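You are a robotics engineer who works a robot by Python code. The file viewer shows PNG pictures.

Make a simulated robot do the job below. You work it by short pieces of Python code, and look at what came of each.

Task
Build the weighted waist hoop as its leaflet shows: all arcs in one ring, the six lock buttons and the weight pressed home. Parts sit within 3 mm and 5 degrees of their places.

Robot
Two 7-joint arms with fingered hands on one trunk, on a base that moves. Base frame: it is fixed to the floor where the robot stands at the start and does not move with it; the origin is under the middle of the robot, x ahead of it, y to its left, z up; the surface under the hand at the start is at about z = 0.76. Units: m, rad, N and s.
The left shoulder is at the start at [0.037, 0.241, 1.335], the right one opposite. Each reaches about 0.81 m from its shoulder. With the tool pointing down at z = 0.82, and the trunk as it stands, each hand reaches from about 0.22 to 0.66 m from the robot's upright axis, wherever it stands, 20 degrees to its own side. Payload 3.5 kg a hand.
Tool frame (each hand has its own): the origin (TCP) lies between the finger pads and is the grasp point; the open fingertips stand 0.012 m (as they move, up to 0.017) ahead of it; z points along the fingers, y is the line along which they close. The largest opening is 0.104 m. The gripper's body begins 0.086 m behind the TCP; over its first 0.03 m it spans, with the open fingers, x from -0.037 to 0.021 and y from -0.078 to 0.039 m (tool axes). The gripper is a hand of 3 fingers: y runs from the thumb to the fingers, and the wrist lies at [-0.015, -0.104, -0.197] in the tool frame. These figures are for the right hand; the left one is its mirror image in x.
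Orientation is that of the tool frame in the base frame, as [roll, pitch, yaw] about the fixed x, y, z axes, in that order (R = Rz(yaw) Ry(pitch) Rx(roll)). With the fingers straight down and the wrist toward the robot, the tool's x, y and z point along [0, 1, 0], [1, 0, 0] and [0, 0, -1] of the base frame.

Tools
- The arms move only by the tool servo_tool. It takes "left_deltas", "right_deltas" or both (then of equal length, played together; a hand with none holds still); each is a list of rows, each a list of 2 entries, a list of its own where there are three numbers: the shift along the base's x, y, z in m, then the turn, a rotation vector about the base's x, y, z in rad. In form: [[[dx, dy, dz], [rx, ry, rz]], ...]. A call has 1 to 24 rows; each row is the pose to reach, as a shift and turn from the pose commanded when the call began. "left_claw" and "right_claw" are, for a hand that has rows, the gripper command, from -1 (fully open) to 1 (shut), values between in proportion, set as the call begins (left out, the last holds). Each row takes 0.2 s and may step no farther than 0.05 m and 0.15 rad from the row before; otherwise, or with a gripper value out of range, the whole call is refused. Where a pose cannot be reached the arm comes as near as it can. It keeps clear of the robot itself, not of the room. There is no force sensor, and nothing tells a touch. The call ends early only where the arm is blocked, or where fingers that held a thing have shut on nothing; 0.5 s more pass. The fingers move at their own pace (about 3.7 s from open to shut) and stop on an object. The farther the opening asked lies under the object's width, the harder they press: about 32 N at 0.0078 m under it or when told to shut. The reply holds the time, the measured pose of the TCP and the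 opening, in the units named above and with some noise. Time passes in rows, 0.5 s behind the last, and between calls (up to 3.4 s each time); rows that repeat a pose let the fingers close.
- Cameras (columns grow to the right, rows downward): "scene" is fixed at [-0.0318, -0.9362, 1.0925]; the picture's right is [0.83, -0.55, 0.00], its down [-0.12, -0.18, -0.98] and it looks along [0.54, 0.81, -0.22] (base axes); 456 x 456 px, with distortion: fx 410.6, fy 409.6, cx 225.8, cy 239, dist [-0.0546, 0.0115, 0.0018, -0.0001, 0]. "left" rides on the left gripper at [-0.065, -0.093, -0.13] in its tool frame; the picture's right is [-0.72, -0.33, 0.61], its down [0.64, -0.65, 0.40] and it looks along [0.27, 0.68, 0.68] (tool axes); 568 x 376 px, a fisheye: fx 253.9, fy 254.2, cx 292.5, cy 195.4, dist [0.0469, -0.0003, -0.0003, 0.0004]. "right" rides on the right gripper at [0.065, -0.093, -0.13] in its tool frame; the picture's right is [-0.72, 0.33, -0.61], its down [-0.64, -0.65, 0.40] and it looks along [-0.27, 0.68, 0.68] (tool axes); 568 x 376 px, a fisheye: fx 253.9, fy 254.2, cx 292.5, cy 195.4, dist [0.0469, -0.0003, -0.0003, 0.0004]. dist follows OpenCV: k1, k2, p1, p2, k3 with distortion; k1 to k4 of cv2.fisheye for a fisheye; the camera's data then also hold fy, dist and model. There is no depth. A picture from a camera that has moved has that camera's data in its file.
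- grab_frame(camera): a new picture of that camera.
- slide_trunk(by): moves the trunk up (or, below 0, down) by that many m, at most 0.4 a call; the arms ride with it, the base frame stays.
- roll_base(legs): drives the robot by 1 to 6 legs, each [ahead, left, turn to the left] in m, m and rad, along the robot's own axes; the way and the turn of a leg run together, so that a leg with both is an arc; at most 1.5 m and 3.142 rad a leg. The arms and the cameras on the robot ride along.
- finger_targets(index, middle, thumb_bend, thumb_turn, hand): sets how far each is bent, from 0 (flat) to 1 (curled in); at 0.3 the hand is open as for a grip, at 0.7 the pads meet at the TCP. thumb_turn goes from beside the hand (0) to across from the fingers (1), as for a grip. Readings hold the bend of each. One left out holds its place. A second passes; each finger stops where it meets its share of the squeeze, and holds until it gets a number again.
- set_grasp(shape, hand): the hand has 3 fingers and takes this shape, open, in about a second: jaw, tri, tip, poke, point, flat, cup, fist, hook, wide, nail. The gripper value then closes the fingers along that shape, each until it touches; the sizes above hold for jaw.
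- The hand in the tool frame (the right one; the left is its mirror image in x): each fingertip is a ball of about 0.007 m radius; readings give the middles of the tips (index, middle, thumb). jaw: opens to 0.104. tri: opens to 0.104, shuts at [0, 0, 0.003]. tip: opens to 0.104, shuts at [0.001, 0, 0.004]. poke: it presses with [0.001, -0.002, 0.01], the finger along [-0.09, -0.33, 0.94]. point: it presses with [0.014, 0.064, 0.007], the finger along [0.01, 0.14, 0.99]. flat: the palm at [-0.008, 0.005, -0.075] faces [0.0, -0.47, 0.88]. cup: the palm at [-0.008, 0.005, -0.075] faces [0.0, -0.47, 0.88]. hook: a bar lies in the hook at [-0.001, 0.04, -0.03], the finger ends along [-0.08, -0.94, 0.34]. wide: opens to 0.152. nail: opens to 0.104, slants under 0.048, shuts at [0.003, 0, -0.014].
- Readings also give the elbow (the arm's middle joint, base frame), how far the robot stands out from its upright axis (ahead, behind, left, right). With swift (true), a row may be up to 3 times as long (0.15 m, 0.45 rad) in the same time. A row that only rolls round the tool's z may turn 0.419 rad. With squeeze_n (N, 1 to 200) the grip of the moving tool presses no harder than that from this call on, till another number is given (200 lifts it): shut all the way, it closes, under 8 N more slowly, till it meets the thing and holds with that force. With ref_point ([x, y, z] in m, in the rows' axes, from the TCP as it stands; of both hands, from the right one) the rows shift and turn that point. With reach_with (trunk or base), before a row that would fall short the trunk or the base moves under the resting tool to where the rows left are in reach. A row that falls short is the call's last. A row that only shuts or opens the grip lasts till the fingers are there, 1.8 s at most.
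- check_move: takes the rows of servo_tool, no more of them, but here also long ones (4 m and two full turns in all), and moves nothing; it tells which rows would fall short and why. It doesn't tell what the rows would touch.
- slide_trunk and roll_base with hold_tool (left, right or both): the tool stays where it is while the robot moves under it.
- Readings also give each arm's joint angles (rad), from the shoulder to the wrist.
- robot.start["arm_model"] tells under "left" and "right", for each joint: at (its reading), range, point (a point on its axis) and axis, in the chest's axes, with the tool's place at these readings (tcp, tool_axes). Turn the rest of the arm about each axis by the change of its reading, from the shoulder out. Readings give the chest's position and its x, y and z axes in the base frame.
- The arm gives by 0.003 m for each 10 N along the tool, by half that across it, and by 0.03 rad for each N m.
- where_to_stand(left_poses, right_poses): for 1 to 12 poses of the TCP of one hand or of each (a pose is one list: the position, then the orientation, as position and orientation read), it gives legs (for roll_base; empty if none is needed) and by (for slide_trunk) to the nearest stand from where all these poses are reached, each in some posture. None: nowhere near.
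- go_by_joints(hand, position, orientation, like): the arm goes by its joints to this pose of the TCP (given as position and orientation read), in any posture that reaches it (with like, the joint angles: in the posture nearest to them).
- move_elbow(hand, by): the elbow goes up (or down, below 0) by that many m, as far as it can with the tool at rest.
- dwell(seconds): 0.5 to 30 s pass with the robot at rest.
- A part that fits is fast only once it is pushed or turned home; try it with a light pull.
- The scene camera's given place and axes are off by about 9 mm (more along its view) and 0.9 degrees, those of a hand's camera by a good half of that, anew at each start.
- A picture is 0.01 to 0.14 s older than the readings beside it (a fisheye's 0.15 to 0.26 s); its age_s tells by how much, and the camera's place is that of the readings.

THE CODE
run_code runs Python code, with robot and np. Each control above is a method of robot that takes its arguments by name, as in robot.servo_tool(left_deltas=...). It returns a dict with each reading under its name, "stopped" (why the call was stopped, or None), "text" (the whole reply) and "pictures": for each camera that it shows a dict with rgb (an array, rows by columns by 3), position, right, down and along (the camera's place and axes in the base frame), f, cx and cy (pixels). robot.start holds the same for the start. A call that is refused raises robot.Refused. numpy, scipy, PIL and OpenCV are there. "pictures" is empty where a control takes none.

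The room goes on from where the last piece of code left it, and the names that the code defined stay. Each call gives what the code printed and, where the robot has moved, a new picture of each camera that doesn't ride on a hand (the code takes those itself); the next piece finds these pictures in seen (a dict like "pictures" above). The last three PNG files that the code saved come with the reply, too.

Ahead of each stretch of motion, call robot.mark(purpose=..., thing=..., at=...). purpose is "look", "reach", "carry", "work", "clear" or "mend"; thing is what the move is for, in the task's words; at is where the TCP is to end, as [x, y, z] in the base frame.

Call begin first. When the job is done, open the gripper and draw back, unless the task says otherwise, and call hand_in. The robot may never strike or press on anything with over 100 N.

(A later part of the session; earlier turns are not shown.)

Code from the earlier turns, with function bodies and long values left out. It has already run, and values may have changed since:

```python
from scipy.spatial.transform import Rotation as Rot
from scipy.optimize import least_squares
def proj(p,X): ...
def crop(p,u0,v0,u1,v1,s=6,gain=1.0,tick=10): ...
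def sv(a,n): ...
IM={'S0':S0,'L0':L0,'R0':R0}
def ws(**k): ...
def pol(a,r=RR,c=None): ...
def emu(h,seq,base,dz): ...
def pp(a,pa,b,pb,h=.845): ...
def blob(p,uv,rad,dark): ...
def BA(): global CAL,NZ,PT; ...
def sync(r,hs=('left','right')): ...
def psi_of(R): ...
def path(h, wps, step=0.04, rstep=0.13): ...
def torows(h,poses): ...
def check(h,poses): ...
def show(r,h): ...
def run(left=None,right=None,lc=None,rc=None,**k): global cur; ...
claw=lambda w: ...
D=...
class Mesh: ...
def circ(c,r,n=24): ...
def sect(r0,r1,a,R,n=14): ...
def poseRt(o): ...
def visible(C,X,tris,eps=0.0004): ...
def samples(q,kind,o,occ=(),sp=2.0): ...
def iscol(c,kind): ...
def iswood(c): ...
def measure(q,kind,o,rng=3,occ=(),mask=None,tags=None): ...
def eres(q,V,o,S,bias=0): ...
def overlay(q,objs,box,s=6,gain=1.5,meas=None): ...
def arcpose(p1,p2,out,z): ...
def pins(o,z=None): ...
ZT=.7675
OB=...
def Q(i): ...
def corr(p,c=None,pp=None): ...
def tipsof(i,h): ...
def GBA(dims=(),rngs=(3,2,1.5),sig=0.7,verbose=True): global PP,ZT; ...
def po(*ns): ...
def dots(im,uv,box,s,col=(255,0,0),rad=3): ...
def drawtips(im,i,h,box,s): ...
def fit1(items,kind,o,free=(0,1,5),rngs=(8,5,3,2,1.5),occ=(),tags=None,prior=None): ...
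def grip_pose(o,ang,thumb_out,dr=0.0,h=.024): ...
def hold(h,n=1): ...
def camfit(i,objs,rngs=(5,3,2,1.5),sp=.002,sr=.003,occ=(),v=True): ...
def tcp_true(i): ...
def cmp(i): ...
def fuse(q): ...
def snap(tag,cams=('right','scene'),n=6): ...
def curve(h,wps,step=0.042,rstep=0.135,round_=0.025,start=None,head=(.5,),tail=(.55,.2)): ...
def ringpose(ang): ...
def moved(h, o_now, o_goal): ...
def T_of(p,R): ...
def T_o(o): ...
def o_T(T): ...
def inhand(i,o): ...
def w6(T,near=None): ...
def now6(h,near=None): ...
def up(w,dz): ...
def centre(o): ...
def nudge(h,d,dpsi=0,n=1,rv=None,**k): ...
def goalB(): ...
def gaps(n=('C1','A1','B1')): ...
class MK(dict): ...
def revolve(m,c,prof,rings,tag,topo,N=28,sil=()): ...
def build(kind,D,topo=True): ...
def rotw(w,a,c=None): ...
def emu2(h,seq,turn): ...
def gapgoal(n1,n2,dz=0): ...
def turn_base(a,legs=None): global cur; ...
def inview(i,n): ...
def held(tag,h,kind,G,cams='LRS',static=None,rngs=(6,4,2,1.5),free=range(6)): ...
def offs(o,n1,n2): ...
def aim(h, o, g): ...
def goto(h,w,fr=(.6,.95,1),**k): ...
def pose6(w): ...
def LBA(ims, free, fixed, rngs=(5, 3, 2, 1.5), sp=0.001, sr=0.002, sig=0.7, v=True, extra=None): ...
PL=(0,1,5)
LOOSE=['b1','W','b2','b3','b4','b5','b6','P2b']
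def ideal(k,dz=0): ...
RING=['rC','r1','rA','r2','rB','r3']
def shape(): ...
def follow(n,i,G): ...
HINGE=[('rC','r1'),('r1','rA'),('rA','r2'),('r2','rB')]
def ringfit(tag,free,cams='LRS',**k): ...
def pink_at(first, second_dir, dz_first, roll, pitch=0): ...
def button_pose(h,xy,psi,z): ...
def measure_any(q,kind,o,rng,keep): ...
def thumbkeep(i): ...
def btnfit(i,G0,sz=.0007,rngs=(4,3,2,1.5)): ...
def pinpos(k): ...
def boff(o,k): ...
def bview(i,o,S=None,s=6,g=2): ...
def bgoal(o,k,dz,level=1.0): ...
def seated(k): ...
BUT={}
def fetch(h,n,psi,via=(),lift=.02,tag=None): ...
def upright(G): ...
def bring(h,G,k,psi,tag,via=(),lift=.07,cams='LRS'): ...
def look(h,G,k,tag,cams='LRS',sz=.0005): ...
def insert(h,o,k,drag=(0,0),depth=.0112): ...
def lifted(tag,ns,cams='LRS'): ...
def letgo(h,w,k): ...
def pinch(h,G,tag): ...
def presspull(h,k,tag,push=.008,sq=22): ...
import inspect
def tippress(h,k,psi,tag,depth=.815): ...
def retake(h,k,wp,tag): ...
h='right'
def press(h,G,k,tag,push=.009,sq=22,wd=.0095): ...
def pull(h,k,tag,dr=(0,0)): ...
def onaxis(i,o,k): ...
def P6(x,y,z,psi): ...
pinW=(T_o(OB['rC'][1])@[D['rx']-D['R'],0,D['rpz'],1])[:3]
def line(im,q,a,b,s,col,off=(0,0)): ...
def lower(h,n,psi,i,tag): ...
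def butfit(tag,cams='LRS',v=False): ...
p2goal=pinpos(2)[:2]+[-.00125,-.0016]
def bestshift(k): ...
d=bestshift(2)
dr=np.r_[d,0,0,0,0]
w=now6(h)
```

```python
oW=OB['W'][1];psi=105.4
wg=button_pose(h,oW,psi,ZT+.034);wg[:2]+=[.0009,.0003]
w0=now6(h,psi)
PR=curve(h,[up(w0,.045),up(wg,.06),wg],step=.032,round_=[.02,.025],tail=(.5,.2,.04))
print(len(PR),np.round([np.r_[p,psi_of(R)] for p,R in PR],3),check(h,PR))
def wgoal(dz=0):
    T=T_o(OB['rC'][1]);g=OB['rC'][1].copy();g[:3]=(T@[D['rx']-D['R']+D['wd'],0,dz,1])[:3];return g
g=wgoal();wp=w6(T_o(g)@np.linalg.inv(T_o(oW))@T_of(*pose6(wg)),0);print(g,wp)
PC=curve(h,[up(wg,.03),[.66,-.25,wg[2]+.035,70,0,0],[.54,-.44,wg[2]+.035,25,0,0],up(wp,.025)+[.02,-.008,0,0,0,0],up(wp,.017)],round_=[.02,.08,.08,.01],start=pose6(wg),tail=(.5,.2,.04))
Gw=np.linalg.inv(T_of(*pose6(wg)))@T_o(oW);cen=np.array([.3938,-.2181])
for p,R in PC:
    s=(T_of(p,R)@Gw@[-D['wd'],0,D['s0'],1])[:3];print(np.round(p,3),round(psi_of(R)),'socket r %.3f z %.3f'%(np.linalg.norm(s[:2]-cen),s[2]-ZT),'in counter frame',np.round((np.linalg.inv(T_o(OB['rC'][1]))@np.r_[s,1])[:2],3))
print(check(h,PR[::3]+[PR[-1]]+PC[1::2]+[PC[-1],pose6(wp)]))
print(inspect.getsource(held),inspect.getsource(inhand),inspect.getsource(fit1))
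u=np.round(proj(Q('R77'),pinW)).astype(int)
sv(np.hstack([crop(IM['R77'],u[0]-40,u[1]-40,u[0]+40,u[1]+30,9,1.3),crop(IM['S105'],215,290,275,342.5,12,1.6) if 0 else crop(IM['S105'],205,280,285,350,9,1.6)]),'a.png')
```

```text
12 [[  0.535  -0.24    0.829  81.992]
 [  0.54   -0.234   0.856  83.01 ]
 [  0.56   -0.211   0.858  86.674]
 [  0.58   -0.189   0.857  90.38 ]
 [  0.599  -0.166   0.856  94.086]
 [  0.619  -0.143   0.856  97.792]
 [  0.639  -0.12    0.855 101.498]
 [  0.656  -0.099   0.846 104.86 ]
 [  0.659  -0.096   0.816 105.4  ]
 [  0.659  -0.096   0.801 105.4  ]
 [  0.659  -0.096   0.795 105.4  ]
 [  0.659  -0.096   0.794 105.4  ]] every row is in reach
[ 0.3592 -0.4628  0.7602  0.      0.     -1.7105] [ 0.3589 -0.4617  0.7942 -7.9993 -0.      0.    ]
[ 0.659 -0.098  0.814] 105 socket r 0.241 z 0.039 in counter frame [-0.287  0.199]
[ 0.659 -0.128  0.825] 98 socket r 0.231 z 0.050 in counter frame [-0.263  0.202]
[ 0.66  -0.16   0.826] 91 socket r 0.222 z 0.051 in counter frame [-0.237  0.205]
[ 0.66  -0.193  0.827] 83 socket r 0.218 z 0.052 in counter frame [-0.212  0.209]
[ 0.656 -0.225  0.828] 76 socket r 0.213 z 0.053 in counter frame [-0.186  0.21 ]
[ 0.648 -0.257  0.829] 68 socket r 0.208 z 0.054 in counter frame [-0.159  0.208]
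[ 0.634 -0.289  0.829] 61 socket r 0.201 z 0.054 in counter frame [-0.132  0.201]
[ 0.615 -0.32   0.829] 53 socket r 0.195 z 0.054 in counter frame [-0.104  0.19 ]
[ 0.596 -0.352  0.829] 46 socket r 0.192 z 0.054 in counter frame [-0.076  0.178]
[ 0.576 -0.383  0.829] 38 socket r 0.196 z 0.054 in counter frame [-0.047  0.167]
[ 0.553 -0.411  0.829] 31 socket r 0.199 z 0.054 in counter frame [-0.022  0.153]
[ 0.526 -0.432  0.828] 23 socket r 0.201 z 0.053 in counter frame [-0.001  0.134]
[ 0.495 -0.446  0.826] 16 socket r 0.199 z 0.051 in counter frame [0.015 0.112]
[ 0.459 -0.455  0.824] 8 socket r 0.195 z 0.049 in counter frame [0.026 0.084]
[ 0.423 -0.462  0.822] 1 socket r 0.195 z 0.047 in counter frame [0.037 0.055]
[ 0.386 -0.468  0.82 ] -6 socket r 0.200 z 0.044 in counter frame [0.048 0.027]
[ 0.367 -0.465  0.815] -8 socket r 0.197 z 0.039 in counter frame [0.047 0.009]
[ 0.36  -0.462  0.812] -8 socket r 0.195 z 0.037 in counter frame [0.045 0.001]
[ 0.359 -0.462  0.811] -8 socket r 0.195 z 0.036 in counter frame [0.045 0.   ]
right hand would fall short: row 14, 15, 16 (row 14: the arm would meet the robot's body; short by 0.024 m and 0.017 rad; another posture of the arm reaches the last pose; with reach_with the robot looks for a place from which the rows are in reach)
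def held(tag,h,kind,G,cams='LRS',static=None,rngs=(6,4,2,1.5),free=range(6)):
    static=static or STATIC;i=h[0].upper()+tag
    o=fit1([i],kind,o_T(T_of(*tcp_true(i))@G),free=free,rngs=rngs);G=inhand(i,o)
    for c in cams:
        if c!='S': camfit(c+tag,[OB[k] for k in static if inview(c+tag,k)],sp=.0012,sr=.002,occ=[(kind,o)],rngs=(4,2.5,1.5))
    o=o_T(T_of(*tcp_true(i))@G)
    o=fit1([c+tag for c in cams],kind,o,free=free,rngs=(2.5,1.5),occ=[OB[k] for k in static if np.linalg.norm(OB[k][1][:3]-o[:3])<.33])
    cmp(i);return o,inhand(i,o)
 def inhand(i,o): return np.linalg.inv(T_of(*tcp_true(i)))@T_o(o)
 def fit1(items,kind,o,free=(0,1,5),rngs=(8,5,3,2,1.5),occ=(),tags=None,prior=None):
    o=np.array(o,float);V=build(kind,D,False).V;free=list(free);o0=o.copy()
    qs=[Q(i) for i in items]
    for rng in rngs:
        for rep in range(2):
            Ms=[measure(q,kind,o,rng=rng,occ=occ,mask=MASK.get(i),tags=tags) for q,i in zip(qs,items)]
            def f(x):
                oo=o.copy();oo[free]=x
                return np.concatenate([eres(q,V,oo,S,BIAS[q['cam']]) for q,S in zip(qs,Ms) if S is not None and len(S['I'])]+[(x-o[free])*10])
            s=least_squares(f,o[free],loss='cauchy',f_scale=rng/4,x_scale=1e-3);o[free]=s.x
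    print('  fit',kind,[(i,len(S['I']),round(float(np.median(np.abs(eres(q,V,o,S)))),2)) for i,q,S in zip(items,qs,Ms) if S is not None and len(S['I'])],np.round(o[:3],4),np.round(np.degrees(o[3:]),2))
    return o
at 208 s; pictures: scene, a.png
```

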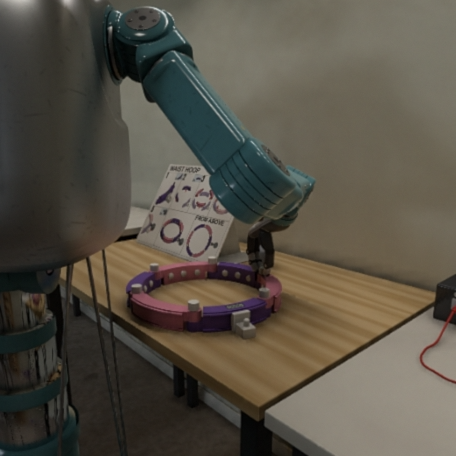

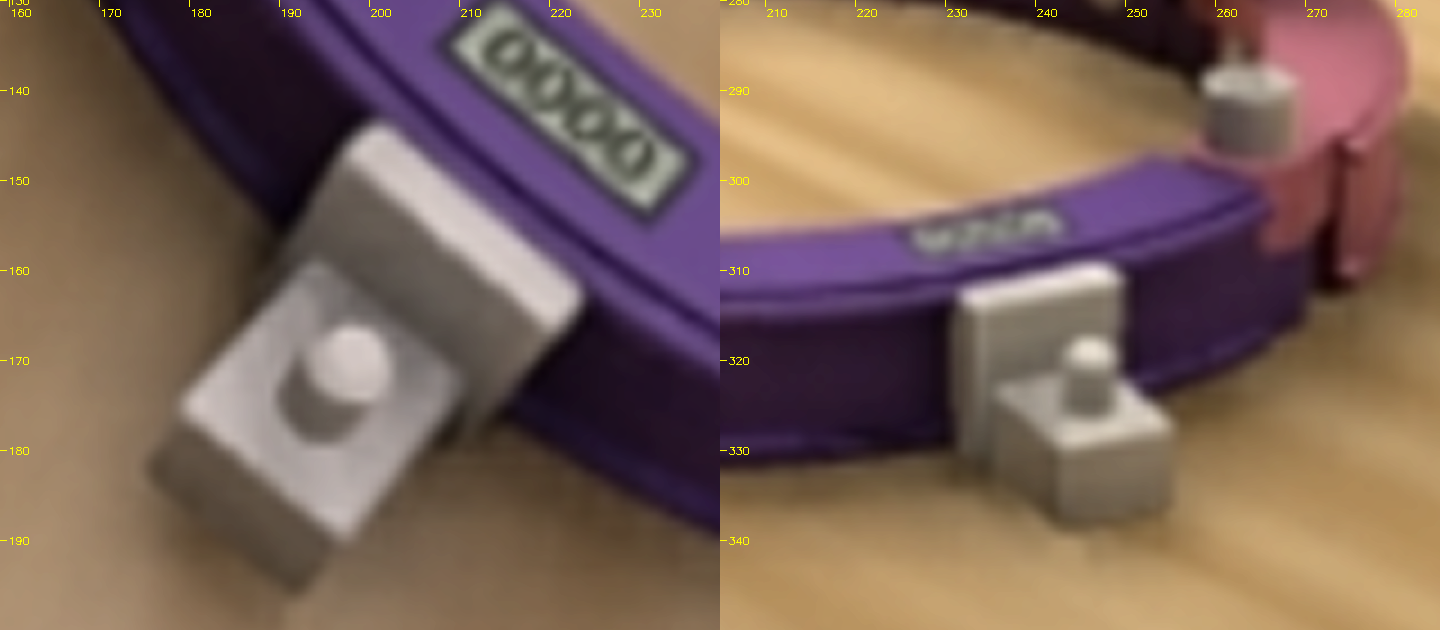

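```python
for pk in(105,115,125):
    pl=pk-113.4
    for turn in(0,-25,-35,-42):
        pre=[pose6(np.r_[wg[:2],.85,pk,0,0]),pose6(np.r_[wg[:3],pk,0,0]),pose6(np.array([.66,-.115,.825,pk-5,0,0]))]
        seq=([(.65,-.26,.829,pk-38),(.55,-.41,.829,pk-75)] if turn==0 else [])+[(.45,-.48,.825,pl+25),(.38,-.47,.82,pl+3),(.359,-.462,.814,pl),(.359,-.462,.79,pl),(.366,-.41,.818,pl),(.366,-.41,.797,pl),(.366,-.41,.825,pl),(.42,-.42,.86,pl+20)]
        print(pk,turn,check(h,pre+[pose6(np.r_[rotw(s,-turn),0,0]) for s in seq])[:150])
```

```text
105 0 right hand would fall short: row 8, 9, 10, 11, 12 (row 8: the arm would meet the robot's body; short by 0.011 m and 0.017 rad; another posture of the 
105 -25 every row is in reach
105 -35 every row is in reach
105 -42 every row is in reach
115 0 right hand would fall short: row 7, 8, 9, 10, 11, 12, 13 (row 7: the arm would meet the robot's body; short by 0.004 m and 0.017 rad; another posture 
115 -25 every row is in reach
115 -35 every row is in reach
115 -42 every row is in reach
125 0 right hand would fall short: row 8, 10, 11, 12 (row 8: the arm would meet the robot's body; short by 0.011 m and 0.017 rad; another posture of the arm
125 -25 every row is in reach
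125 -35 every row is in reach
125 -42 every row is in reach
at 208 s; pictures: scene
```

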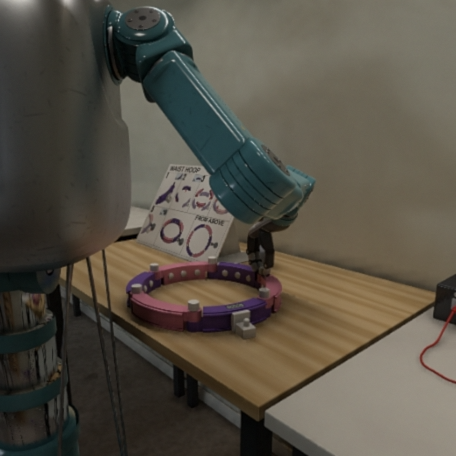

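```python
robot.mark(purpose='reach',thing='weight',at=list(map(float,wg[:3])))
run(right=PR,rc=claw(.072))
snap('106',('left','right','scene'))
LBA(['R106','S106','L106'],{},['W']+RING+list(BUT),rngs=(4,2.5,1.5));cmp('R106')
Gw=inhand('R106',OB['W'][1]);print(np.round(Gw[:3,3]*1e3,1))
sv(overlay(Q('R106'),[OB[n] for n in RING+list(BUT)+LOOSE],(0,0,568,376),2,1.5),'a.png')
```

```text
t 210.9 right [0.6566, -0.0952, 0.794] psi 105.73 err mm [-2.7  1.  -0.2] mrad [-4.4 -1.2  5.8] w 0.0708 stopped None
   tips [[0.0063, 0.0436, 0.0046], [-0.0107, 0.0435, 0.0041], [0.0006, -0.0441, 0.0031]] q [0.346, 0.764, -0.019, 1.061, 1.381, -1.248, -1.353] elbow [0.4707, -0.3377, 1.0511]
   NOTE ["right joints allow a turn about the tool's z of: [3.665, -0.524]"]
   R106 {'W': (110, 0.2), 'rA': (393, 0.14), 'r2': (124, 0.1), 'k3': (61, 0.3)}
   S106 {}
   L106 {'W': (113, 0.11), 'rA': (41, 0.07), 'r2': (102, 0.12), 'rB': (186, 0.12), 'k4': (56, 0.11), 'k3': (53, 0.07)}
   R106 true-read [1.8 0.5 1.7] [ 2.6  3.1 -3.7] true-cmd [-0.9  1.5  1.5] [-1.8  1.9  2.1]
[-1.6 -1.2 35.5]
at 211 s; pictures: scene, a.png
```

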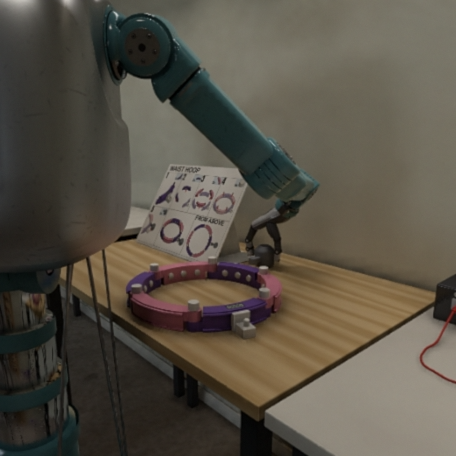

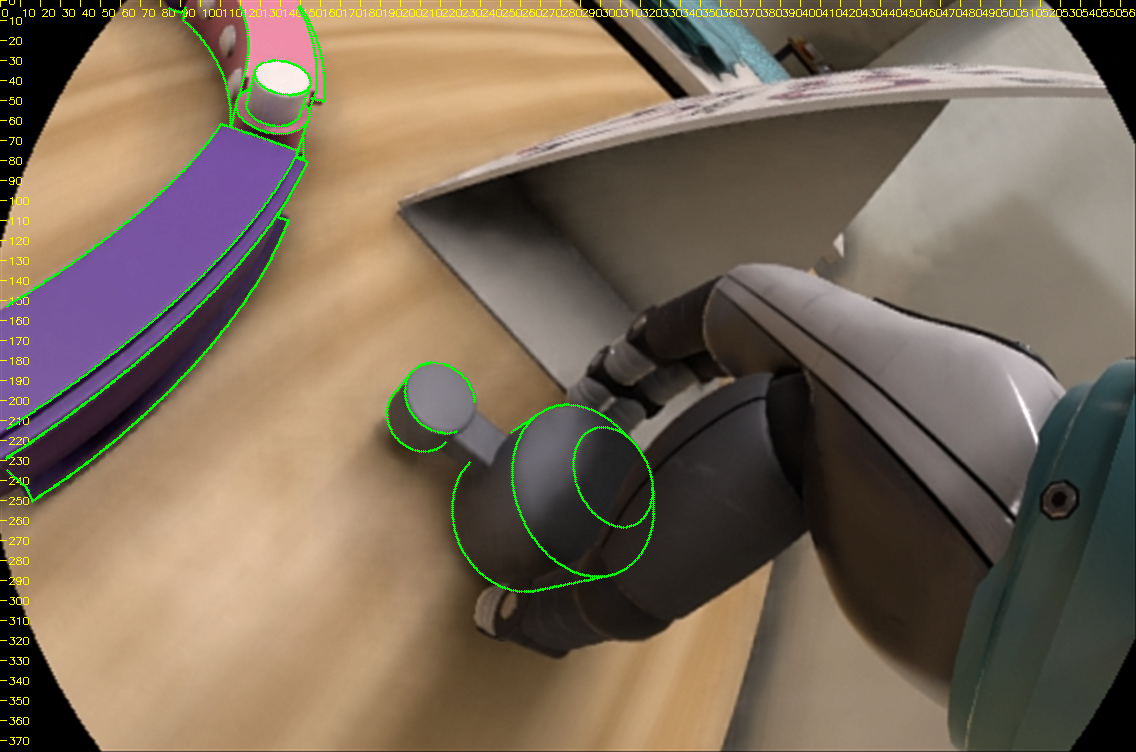

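```python
LOOSE.remove('W');STATIC=RING+list(BUT)
run(right=hold(h),rc=claw(.046),squeeze_n=30)
snap('107',('left','right','scene'))
oW,Gw=held('107',h,'weight' if OB['W'][0]=='weight' else OB['W'][0],Gw,cams='RS');print(np.round(Gw[:3,3]*1e3,1))
sv(np.hstack([overlay(Q('R107'),[(OB['W'][0],oW)],(180,150,350,330),5,2)]),'a.png')
```

```text
t 212.3 right [0.6565, -0.0952, 0.7943] psi 105.62 err mm [-2.8  1.   0.1] mrad [-4.4 -1.2  3.8] w 0.0452 stopped None
   tips [[0.007, 0.0301, 0.0039], [-0.0116, 0.0309, 0.0033], [-0.0002, -0.0316, 0.0021]] q [0.344, 0.764, -0.019, 1.065, 1.381, -1.246, -1.351] elbow [0.4707, -0.3377, 1.0511]
   NOTE ["right joints allow a turn about the tool's z of: [3.665, -0.524]"]
  fit weight [('R107', 98, 0.14)] [ 0.6622 -0.1019  0.7634] [-2.46 -0.64 11.75]
  cam R107 world shift mm [0.2 0.1 1. ] turn mrad [-0.1 -1.8 -1.9] [(394, 0.11), (121, 0.07), (2, 0.1), (60, 0.3)]
  fit weight [('R107', 100, 0.2), ('S107', 99, 0.15)] [ 0.6606 -0.096   0.7597] [-0.87  0.83 15.01]
   R107 true-read [ 1.4 -0.3  1. ] [ 1.  -0.9 -2.2] true-cmd [-1.4  0.7  1.1] [-3.5 -2.2  1.6]
[-2.5 -1.1 35.6]
at 212 s; pictures: scene, a.png
```

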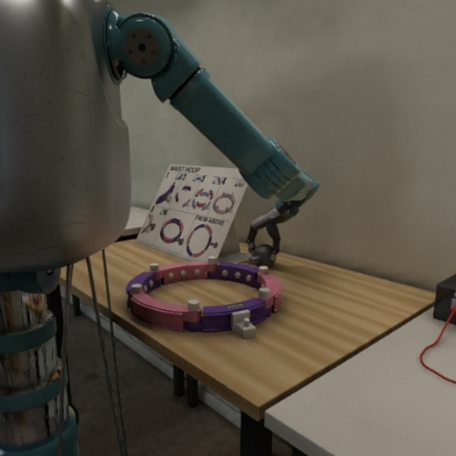

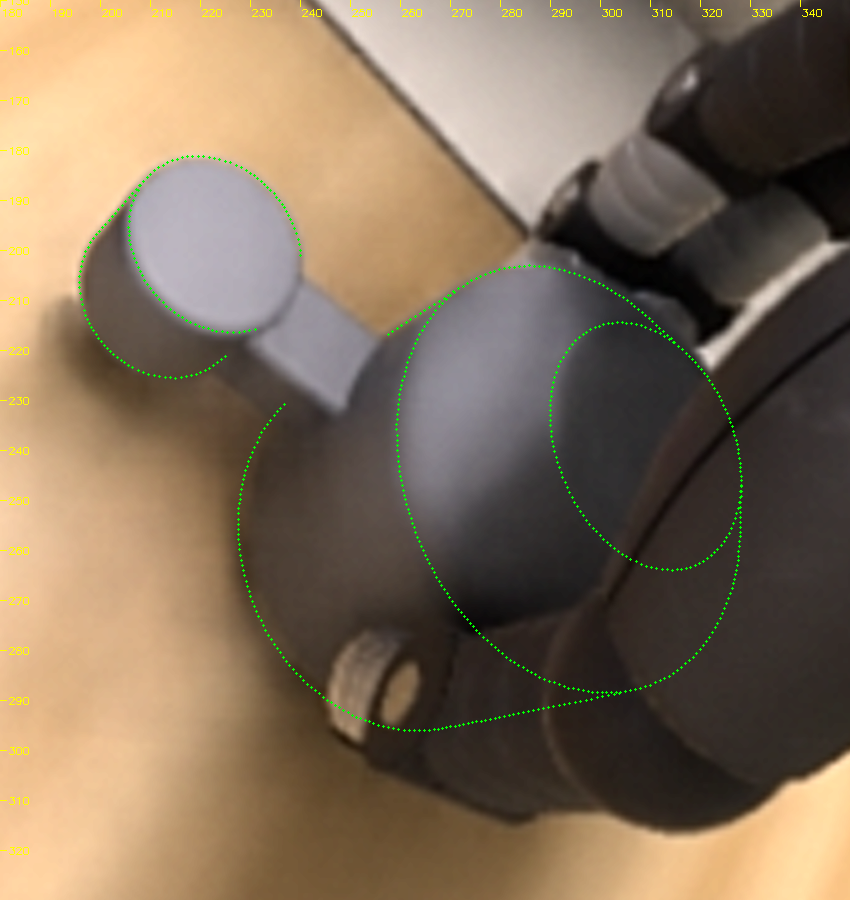

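```python
oW=fit1(['R107','S107','L107'],'weight',np.r_[oW[:2],ZT,0,0,oW[5]],rngs=(2.5,1.5));Gw=inhand('R107',oW);Gw0=Gw.copy()
w0=now6(h,105);wp=aim(h,oW,wgoal())
robot.mark(purpose='carry',thing='weight',at=list(map(float,wp[:3])))
run(right=curve(h,[up(w0,.032),up(w0,.035)+[-.004,-.025,0,-12,0,0]],step=.025,rstep=.1,round_=[.012]))
snap('108',('left','right','scene'))
oW,Gw=held('108',h,'weight',Gw0,cams='RS',rngs=(4,2,1.5));print(np.round(Gw[:3,3]*1e3,1))
sv(np.hstack([crop(IM['R107'],180,150,350,330,4,2),crop(IM['R108'],180,150,350,330,4,2)]),'a.png')
```

```text
fit weight [('R107', 87, 0.14), ('S107', 102, 0.14), ('L107', 103, 0.1)] [ 0.6609 -0.0954  0.7602] [ 0.    0.   14.85]
t 213.8 right [0.6553, -0.1219, 0.8303] psi 93.30 err mm [ 0.  -0.7  1.1] mrad [-5.5 -2.3 -1.8] w 0.0475 stopped None
   tips [[0.0061, 0.0296, 0.0042], [-0.0111, 0.0302, 0.0053], [0.0, -0.0342, 0.0029]] q [0.099, 0.84, 0.14, 1.367, 1.361, -1.168, -1.023] elbow [0.4581, -0.3906, 1.0539]
   NOTE ["right joints allow a turn about the tool's z of: [4.014, -1.396]"]
  fit weight [('R108', 120, 0.12)] [ 0.6597 -0.1238  0.7974] [-1.51 -1.71  3.65]
  cam R108 world shift mm [-0.2  0.8 -0.3] turn mrad [-1.  -1.3  2.1] [(423, 0.17), (177, 0.07), (4, 0.31), (55, 0.22)]
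  fit weight [('R108', 122, 0.16), ('S108', 107, 0.19)] [ 0.6596 -0.1224  0.7956] [-1.48 -1.66  3.67]
   R108 true-read [0.  1.4 0. ] [-1.1 -1.   4.3] true-cmd [0.  0.7 1.2] [-6.6 -3.3  2.5]
[-4.1 -1.9 34.8]
at 214 s; pictures: scene, a.png
```

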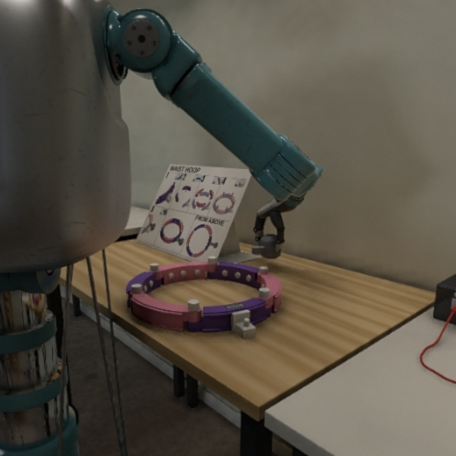

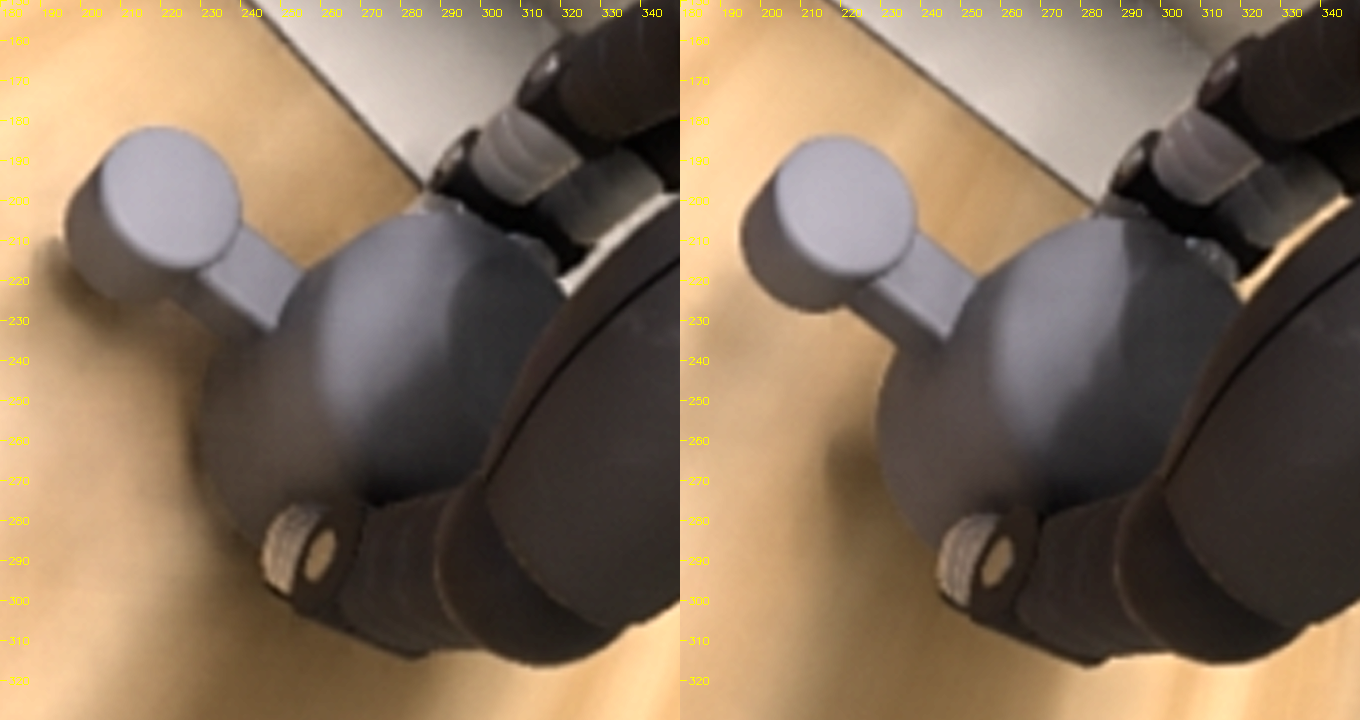

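```python
turn_base(-33)
snap('109',('left','right','scene'))
butfit('109');oW,Gw=held('109',h,'weight',Gw,cams='RS',rngs=(4,2,1.5));print(np.round(Gw[:3,3]*1e3,1))
wa=aim(h,oW,wgoal(.0185));print(wa)
w0=now6(h,60)
PC=curve(h,[wa+[.03,-.010,.008,6,0,0],wa],step=.036,round_=[.02],tail=(.5,.2,.04))
for p,R in PC:
    s=(T_of(p,R)@Gw@[-D['wd'],0,D['s0'],1])[:3];print(np.round(p,3),round(psi_of(R)),'socket r %.3f z %.3f'%(np.linalg.norm(s[:2]-cen),s[2]-ZT))
print(check(h,PC+[pose6(up(wa,-.02))]))
sv(np.hstack([IM['L109']['rgb'],IM['R109']['rgb']]),'b.png')
```

```text
[0.0177, -0.1935, 0.402] None
t 215.9 left [0.2745, 0.1016, 0.875] psi -45.02 err mm [-0.5  0.7 -0.5] mrad [ 4.  -0.3  2. ] w 0.0298 stopped None
   tips [[-0.0063, 0.0223, 0.0055], [0.0107, 0.0245, 0.004], [0.0, -0.0242, 0.003]] q [1.168, 1.117, -1.679, 2.142, 1.141, -0.599, -0.117] elbow [0.0003, 0.3385, 1.1799]
t 215.9 right [0.597, -0.4718, 0.8286] psi 60.97 err mm [-0.2 -0.3  0.6] mrad [-6.6  3.7 -1.8] w 0.0475 stopped None
   tips [[0.0061, 0.0296, 0.0042], [-0.0111, 0.0302, 0.0053], [0.0, -0.0342, 0.0029]] q [0.099, 0.838, 0.138, 1.365, 1.361, -1.168, -1.025] elbow [0.2837, -0.5921, 1.0532]
  pins vs counter frame mm [[0.0, 0.0], [0.0, 0.0], [-0.8, -0.3], [-0.4, -0.1], [-0.5, 0.1], [0.5, -0.6]]
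  parts vs counter frame {'rC': (0.0, 0.0), 'r1': (0.6, 0.3), 'rA': (0.6, -0.17), 'r2': (0.6, -0.02), 'rB': (0.4, 0.47), 'r3': (0.6, -0.08)}
  best hexagon: centre [ 0.3937 -0.218 ] turn 0.05 pin errors [0.3 0.1 0.7 0.1 0.4 0.8] radii [149.8 149.9 149.4 149.9 150.4 149.3]
  buttons: base over the arc mm {'k5': 0.66, 'k4': 0.51, 'k3': 0.59, 'k0': 0.36, 'k1': 0.54, 'k2': 0.32}
  fit weight [('R109', 130, 0.15)] [ 0.5987 -0.4774  0.7963] [ -1.37  -1.55 -28.45]
  cam R109 world shift mm [-0.3 -0.9  1.1] turn mrad [-0.5 -1.6  0.1] [(154, 0.12), (264, 0.15), (63, 0.09), (2, 0.03), (59, 0.2), (57, 0.11)]
  fit weight [('R109', 131, 0.16), ('S109', 113, 0.18)] [ 0.599  -0.4766  0.7955] [ -1.04  -1.24 -28.13]
   R109 true-read [-0.7 -1.6  1.5] [ 0.1 -2.1  0.8] true-cmd [-0.8 -1.9  2.1] [-6.5  1.6 -1. ]
[-3.8 -1.3 34.6]
[ 0.363  -0.4596  0.8113 -8.8224  1.0196  1.253 ]
[ 0.585 -0.471  0.828] 57 socket r 0.273 z 0.051
[ 0.561 -0.471  0.826] 50 socket r 0.257 z 0.050
[ 0.536 -0.471  0.825] 42 socket r 0.243 z 0.049
[ 0.512 -0.471  0.824] 34 socket r 0.231 z 0.048
[ 0.488 -0.47   0.823] 27 socket r 0.221 z 0.047
[ 0.463 -0.47   0.822] 19 socket r 0.213 z 0.046
[ 0.439 -0.47   0.821] 12 socket r 0.207 z 0.045
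[ 0.414 -0.47   0.82 ] 4 socket r 0.204 z 0.044
[ 0.387 -0.467  0.817] -4 socket r 0.200 z 0.042
[ 0.371 -0.462  0.813] -7 socket r 0.196 z 0.038
[ 0.364 -0.46   0.812] -9 socket r 0.195 z 0.036
[ 0.363 -0.46   0.811] -9 socket r 0.195 z 0.036
every row is in reach
at 216 s; pictures: scene, b.png
```

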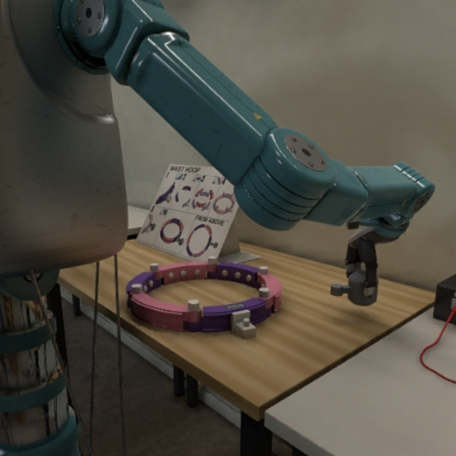

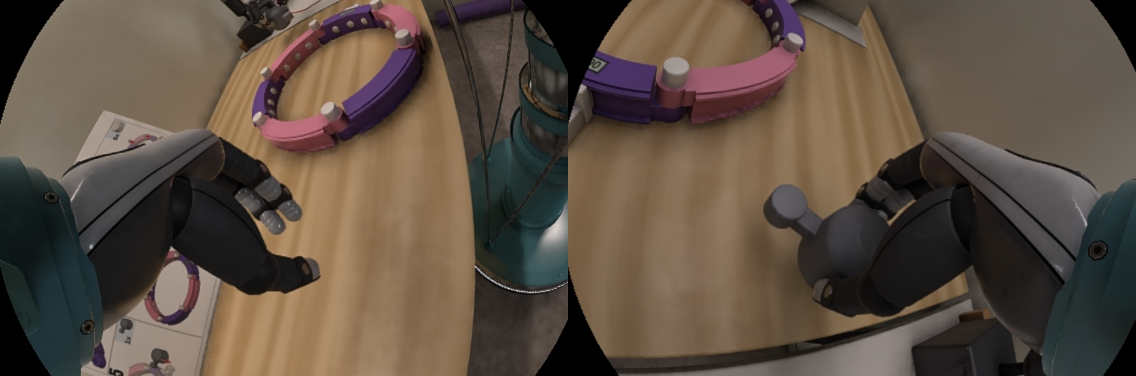

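```python
wa=wa+[-.0005,-.002,.002,0,0,0]
PC=curve(h,[wa+[.03,-.010,.007,6,0,0],wa],step=.036,round_=[.02],tail=(.5,.2,.04))
run(right=PC)
def woff(o):
    Tc=np.linalg.inv(T_o(wgoal()));T=Tc@T_o(o);s=(T@[-D['wd'],0,D['s0'],1])[:3]-[-D['wd'],0,D['s0']]
    print('  socket - home (radial, tangential, up) mm',np.round(s*1e3,2),'body',np.round(T[:3,3]*1e3,2),'angles',np.round(Rot.from_matrix(T[:3,:3]).as_euler('xyz',degrees=True),2))
def wlook(tag,G,o=None):
    snap(tag,('left','right','scene'))
    if o is None:
        o=o_T(T_of(*tcp_true('R'+tag))@G)
        o=fit1(['R'+tag,'S'+tag],'weight',o,free=(0,1,2),rngs=(5,3))
    OB['W']=('weight',o)
    ex=[(lambda a,b:(pins(a,.03)[1]-pins(b,.03)[0])[:2]/.0004,ns) for ns in HINGE]
    LBA([c+tag for c in 'LRS'],{**{n:PL for n in RING},'W':range(6)},[],extra=ex,rngs=(4,3,2,1.5),v=False);shape();cmp('R'+tag)
    o=OB['W'][1].copy();woff(o)
    ob=[OB[n] for n in['W']+RING]
    sv(np.hstack([crop(IM['R'+tag],160,140,330,310,4,2),overlay(Q('R'+tag),ob,(160,140,330,310),4,2)]),'a.png')
    sv(np.hstack([crop(IM['S'+tag],220,280,300,360,9,1.8),overlay(Q('S'+tag),ob,(220,280,300,360),9,1.8)]),'b.png')
    return o,inhand('R'+tag,o)
oW,Gw=wlook('110',Gw)
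```

```text
t 218.7 right [0.3622, -0.4635, 0.8145] psi -8.99 err mm [-0.3 -1.9  1.2] mrad [-0.1 11.4 -3. ] w 0.0474 stopped None
   tips [[0.0061, 0.0296, 0.0042], [-0.0111, 0.0302, 0.0053], [0.0, -0.0342, 0.0029]] q [-0.803, 0.094, 0.372, 2.386, 0.082, -0.934, 0.476] elbow [-0.0214, -0.5178, 1.0465]
   NOTE ["right joints allow a turn about the tool's z of: [0.175, -0.873]"]
  fit weight [('R110', 96, 0.16), ('S110', 93, 0.34)] [ 0.3601 -0.4664  0.7798] [ -0.19   0.01 -98.06]
  pins vs counter frame mm [[0.0, 0.0], [0.0, 0.0], [-0.2, -0.9], [0.3, -0.7], [0.3, 0.2], [0.9, -0.3]]
  parts vs counter frame {'rC': (0.0, 0.0), 'r1': (0.7, -0.07), 'rA': (0.9, -0.2), 'r2': (0.6, -0.26), 'rB': (0.6, 0.31), 'r3': (0.7, -0.28)}
  best hexagon: centre [ 0.3939 -0.2182] turn -0.11 pin errors [0.1 0.4 0.5 0.3 0.4 0.7] radii [149.9 149.7 149.7 149.7 150.4 149.3]
   R110 true-read [-0.8  0.  -0.3] [ 1.2 -2.6  1.5] true-cmd [-1.  -1.9  0.8] [ 1.1  8.7 -1.5]
  socket - home (radial, tangential, up) mm [ 3.85  1.06 19.61] body [ 3.81  0.67 19.51] angles [ 0.54  0.11 -0.63]
at 219 s; pictures: scene, a.png, b.png
```

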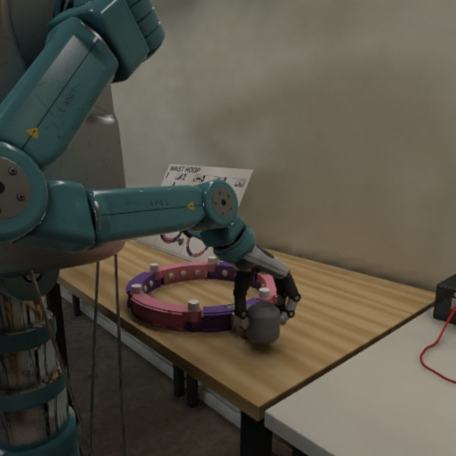

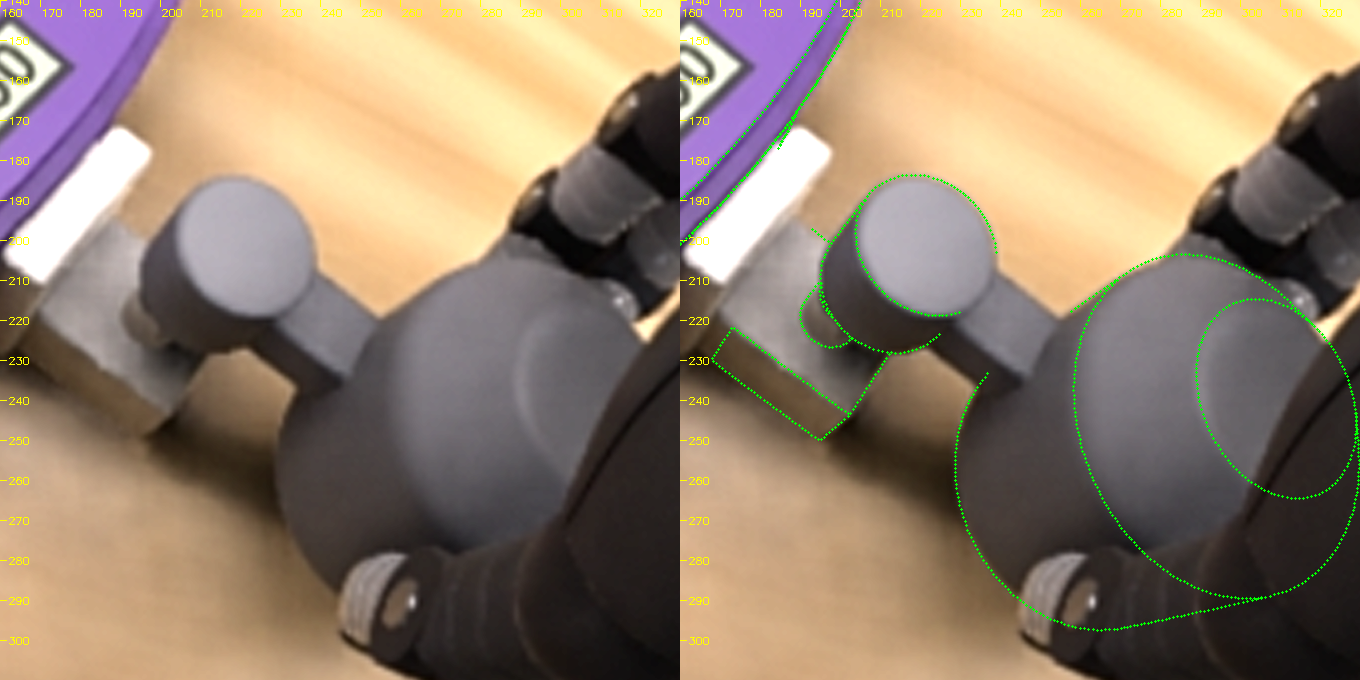

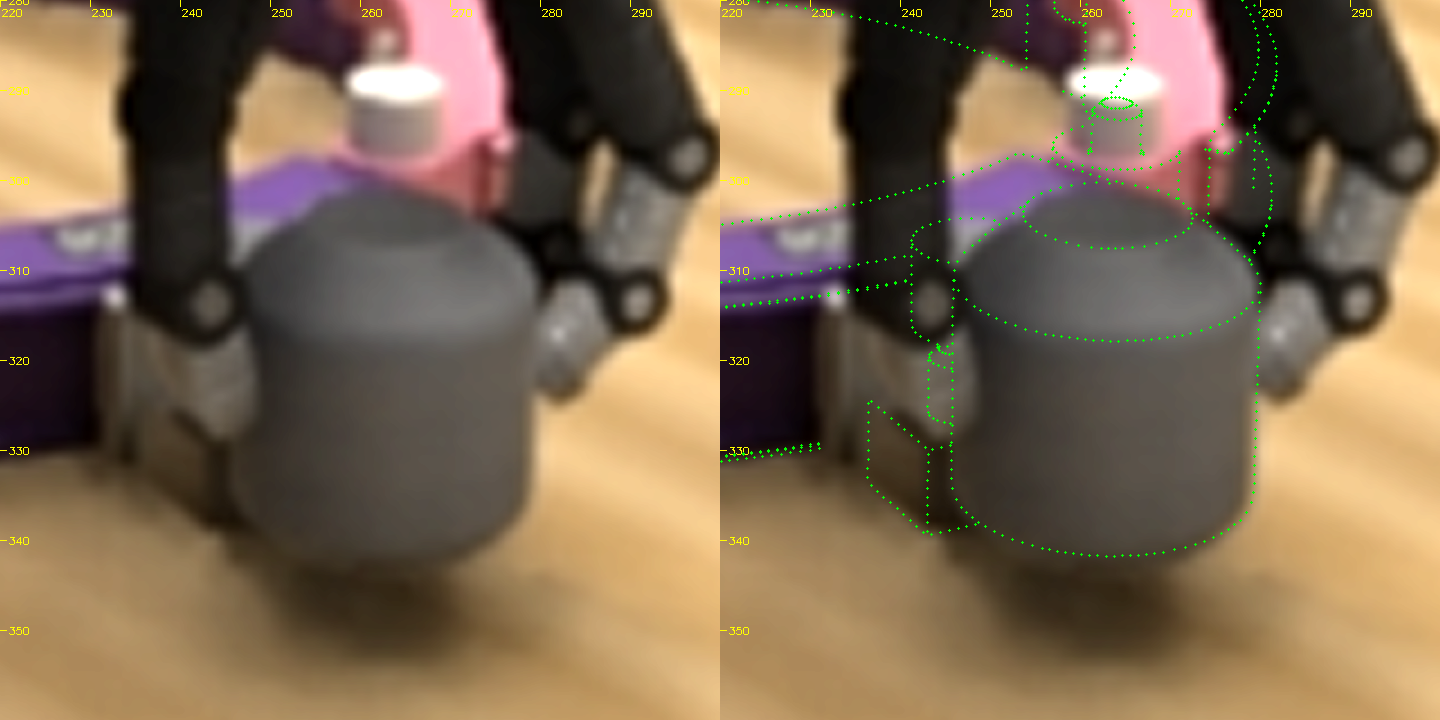

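```python
w0=now6(h,-8);w=aim(h,oW,wgoal(.0155))
run(right=[pose6(v) for v in(w0+(w-w0)*.7,w,up(w,-.001))])
oW,Gw=wlook('111',Gw)
```

```text
t 219.6 right [0.3603, -0.4592, 0.8093] psi -8.30 err mm [-2.3 -1.5  1. ] mrad [ 4.3  8.4 -1.8] w 0.0474 stopped None
   tips [[0.0061, 0.0296, 0.0042], [-0.0111, 0.0302, 0.0053], [0.0, -0.0342, 0.0029]] q [-0.824, 0.178, 0.319, 2.375, 0.038, -0.929, 0.588] elbow [-0.0106, -0.5401, 1.0511]
   NOTE ["right joints allow a turn about the tool's z of: [0.349, -0.873]"]
  fit weight [('R111', 83, 0.14), ('S111', 96, 0.22)] [ 0.3588 -0.4628  0.7747] [  0.06   0.17 -97.94]
  pins vs counter frame mm [[-0.0, 0.0], [-0.0, 0.0], [-0.3, -0.9], [0.4, -0.6], [0.6, 0.4], [1.2, -0.1]]
  parts vs counter frame {'rC': (0.0, 0.0), 'r1': (0.8, -0.04), 'rA': (0.9, -0.29), 'r2': (0.7, -0.32), 'rB': (0.8, 0.29), 'r3': (0.9, -0.37)}
  best hexagon: centre [ 0.3937 -0.2184] turn -0.15 pin errors [0.  0.4 0.6 0.3 0.4 0.8] radii [150.  149.7 149.5 149.7 150.4 149.2]
   R111 true-read [0.9 0.2 0.8] [ 0.3 -2.9 -0.3] true-cmd [-1.4 -1.4  1.8] [ 4.6  5.5 -2.1]
  socket - home (radial, tangential, up) mm [-0.66  0.32 14.74] body [-0.73 -0.17 14.56] angles [ 0.44  0.2  -0.71]
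at 220 s; pictures: scene, a.png, b.png
```

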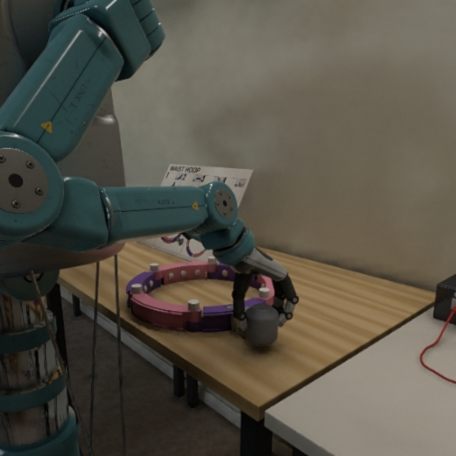

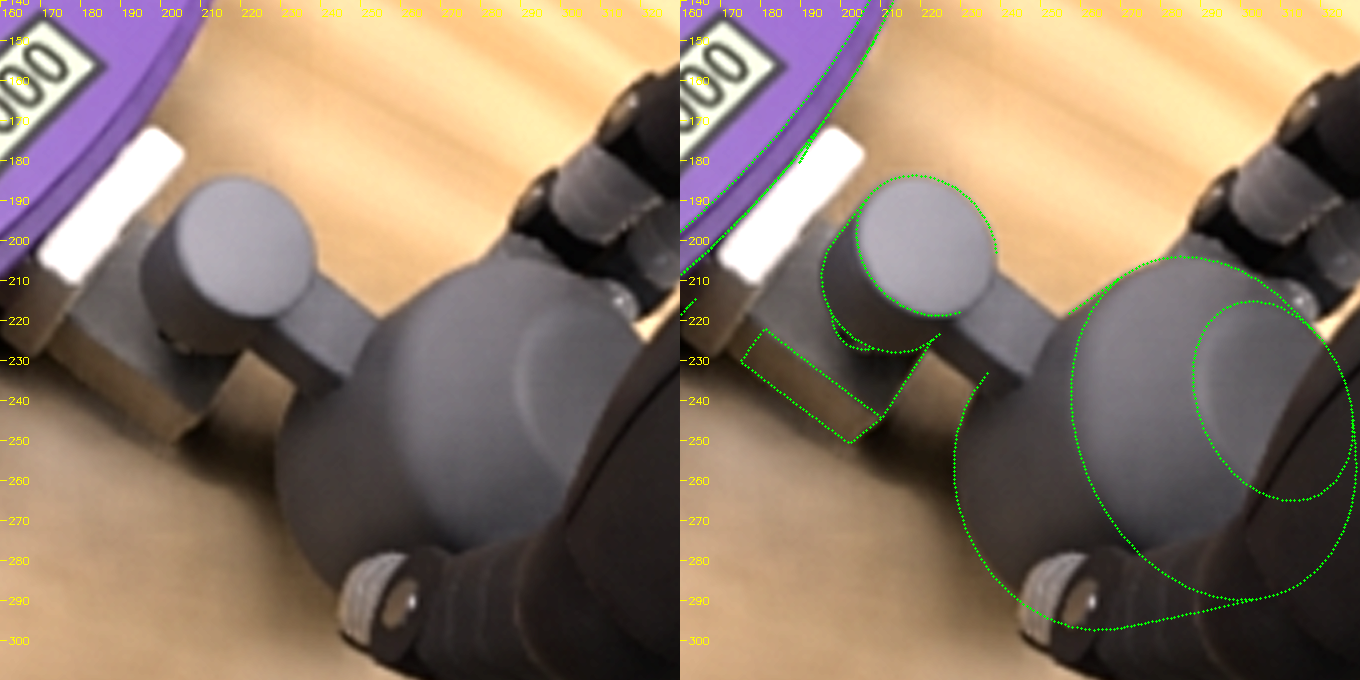

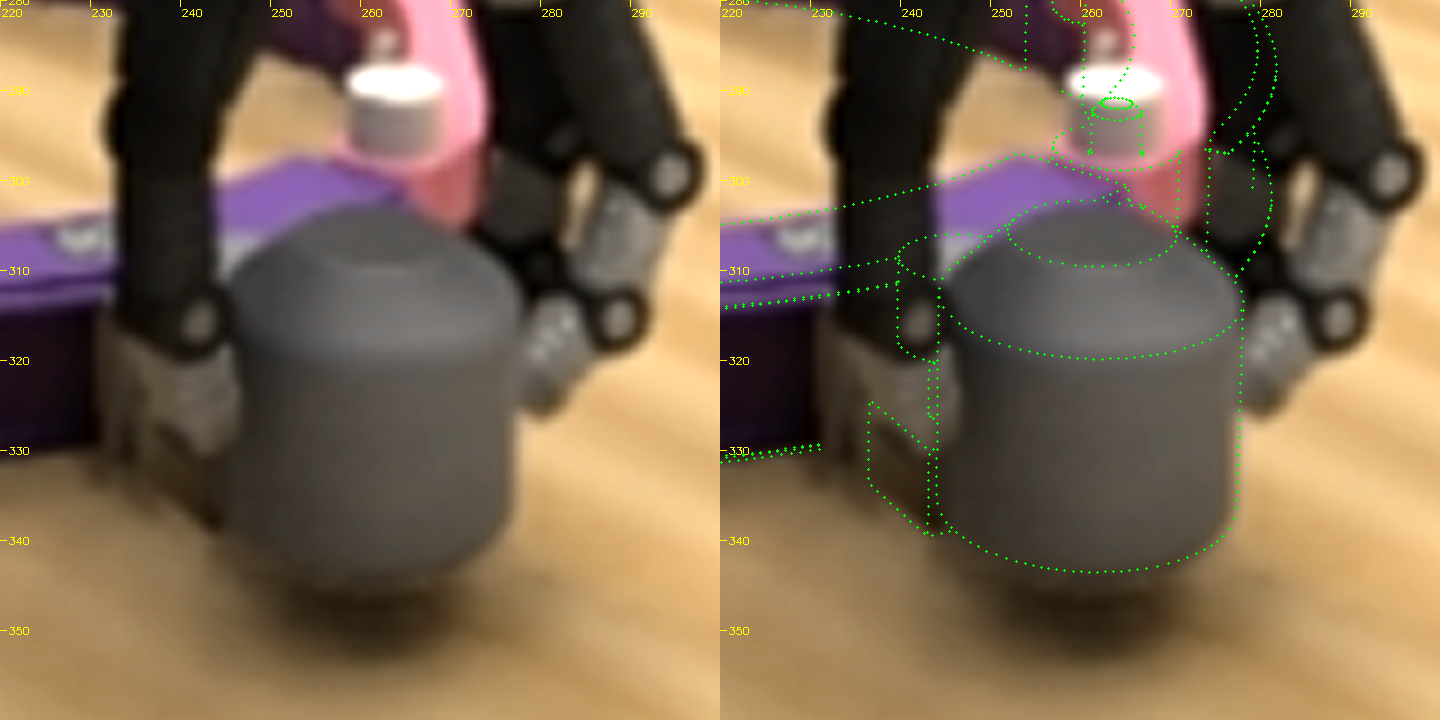

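```python
w=aim(h,oW,wgoal(.0135))
robot.mark(purpose='work',thing='weight',at=[float(w[0]),float(w[1]),float(w[2]-.0135)])
run(right=[pose6(up(w,d)) for d in(0,-.003,-.006,-.009,-.0115,-.0125)])
oW,Gw=wlook('112',Gw)
```

```text
t 221.2 right [0.3613, -0.4602, 0.7973] psi -7.38 err mm [-1.6 -1.9  2.6] mrad [-1.8  5.5  1.9] w 0.0474 stopped None
   tips [[0.0061, 0.0296, 0.0042], [-0.0111, 0.0302, 0.0053], [0.0, -0.0342, 0.0029]] q [-0.827, 0.241, 0.278, 2.325, 0.005, -0.894, 0.654] elbow [0.0005, -0.554, 1.0539]
   NOTE ["right joints allow a turn about the tool's z of: [0.524, -0.873]"]
  fit weight [('R112', 80, 0.18), ('S112', 94, 0.16)] [ 0.3596 -0.4634  0.7617] [  0.12  -0.32 -97.64]
  pins vs counter frame mm [[0.0, 0.0], [0.0, 0.0], [-0.4, -0.5], [0.1, -0.3], [0.1, 0.1], [0.7, -0.4]]
  parts vs counter frame {'rC': (0.0, 0.0), 'r1': (0.5, -0.01), 'rA': (0.5, -0.19), 'r2': (0.4, -0.07), 'rB': (0.4, 0.32), 'r3': (0.7, -0.17)}
  best hexagon: centre [ 0.3937 -0.2181] turn -0.04 pin errors [0.1 0.2 0.5 0.1 0.3 0.7] radii [149.9 149.8 149.6 149.9 150.3 149.3]
   R112 true-read [ 0.3  0.3 -0.5] [ 0.3 -1.5 -0.5] true-cmd [-1.3 -1.6  2.1] [-1.5  3.9  1.3]
  socket - home (radial, tangential, up) mm [1.36 0.85 0.08] body [1.93 0.27 1.75] angles [-0.33 -1.83 -0.51]
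at 221 s; pictures: scene, a.png, b.png
```

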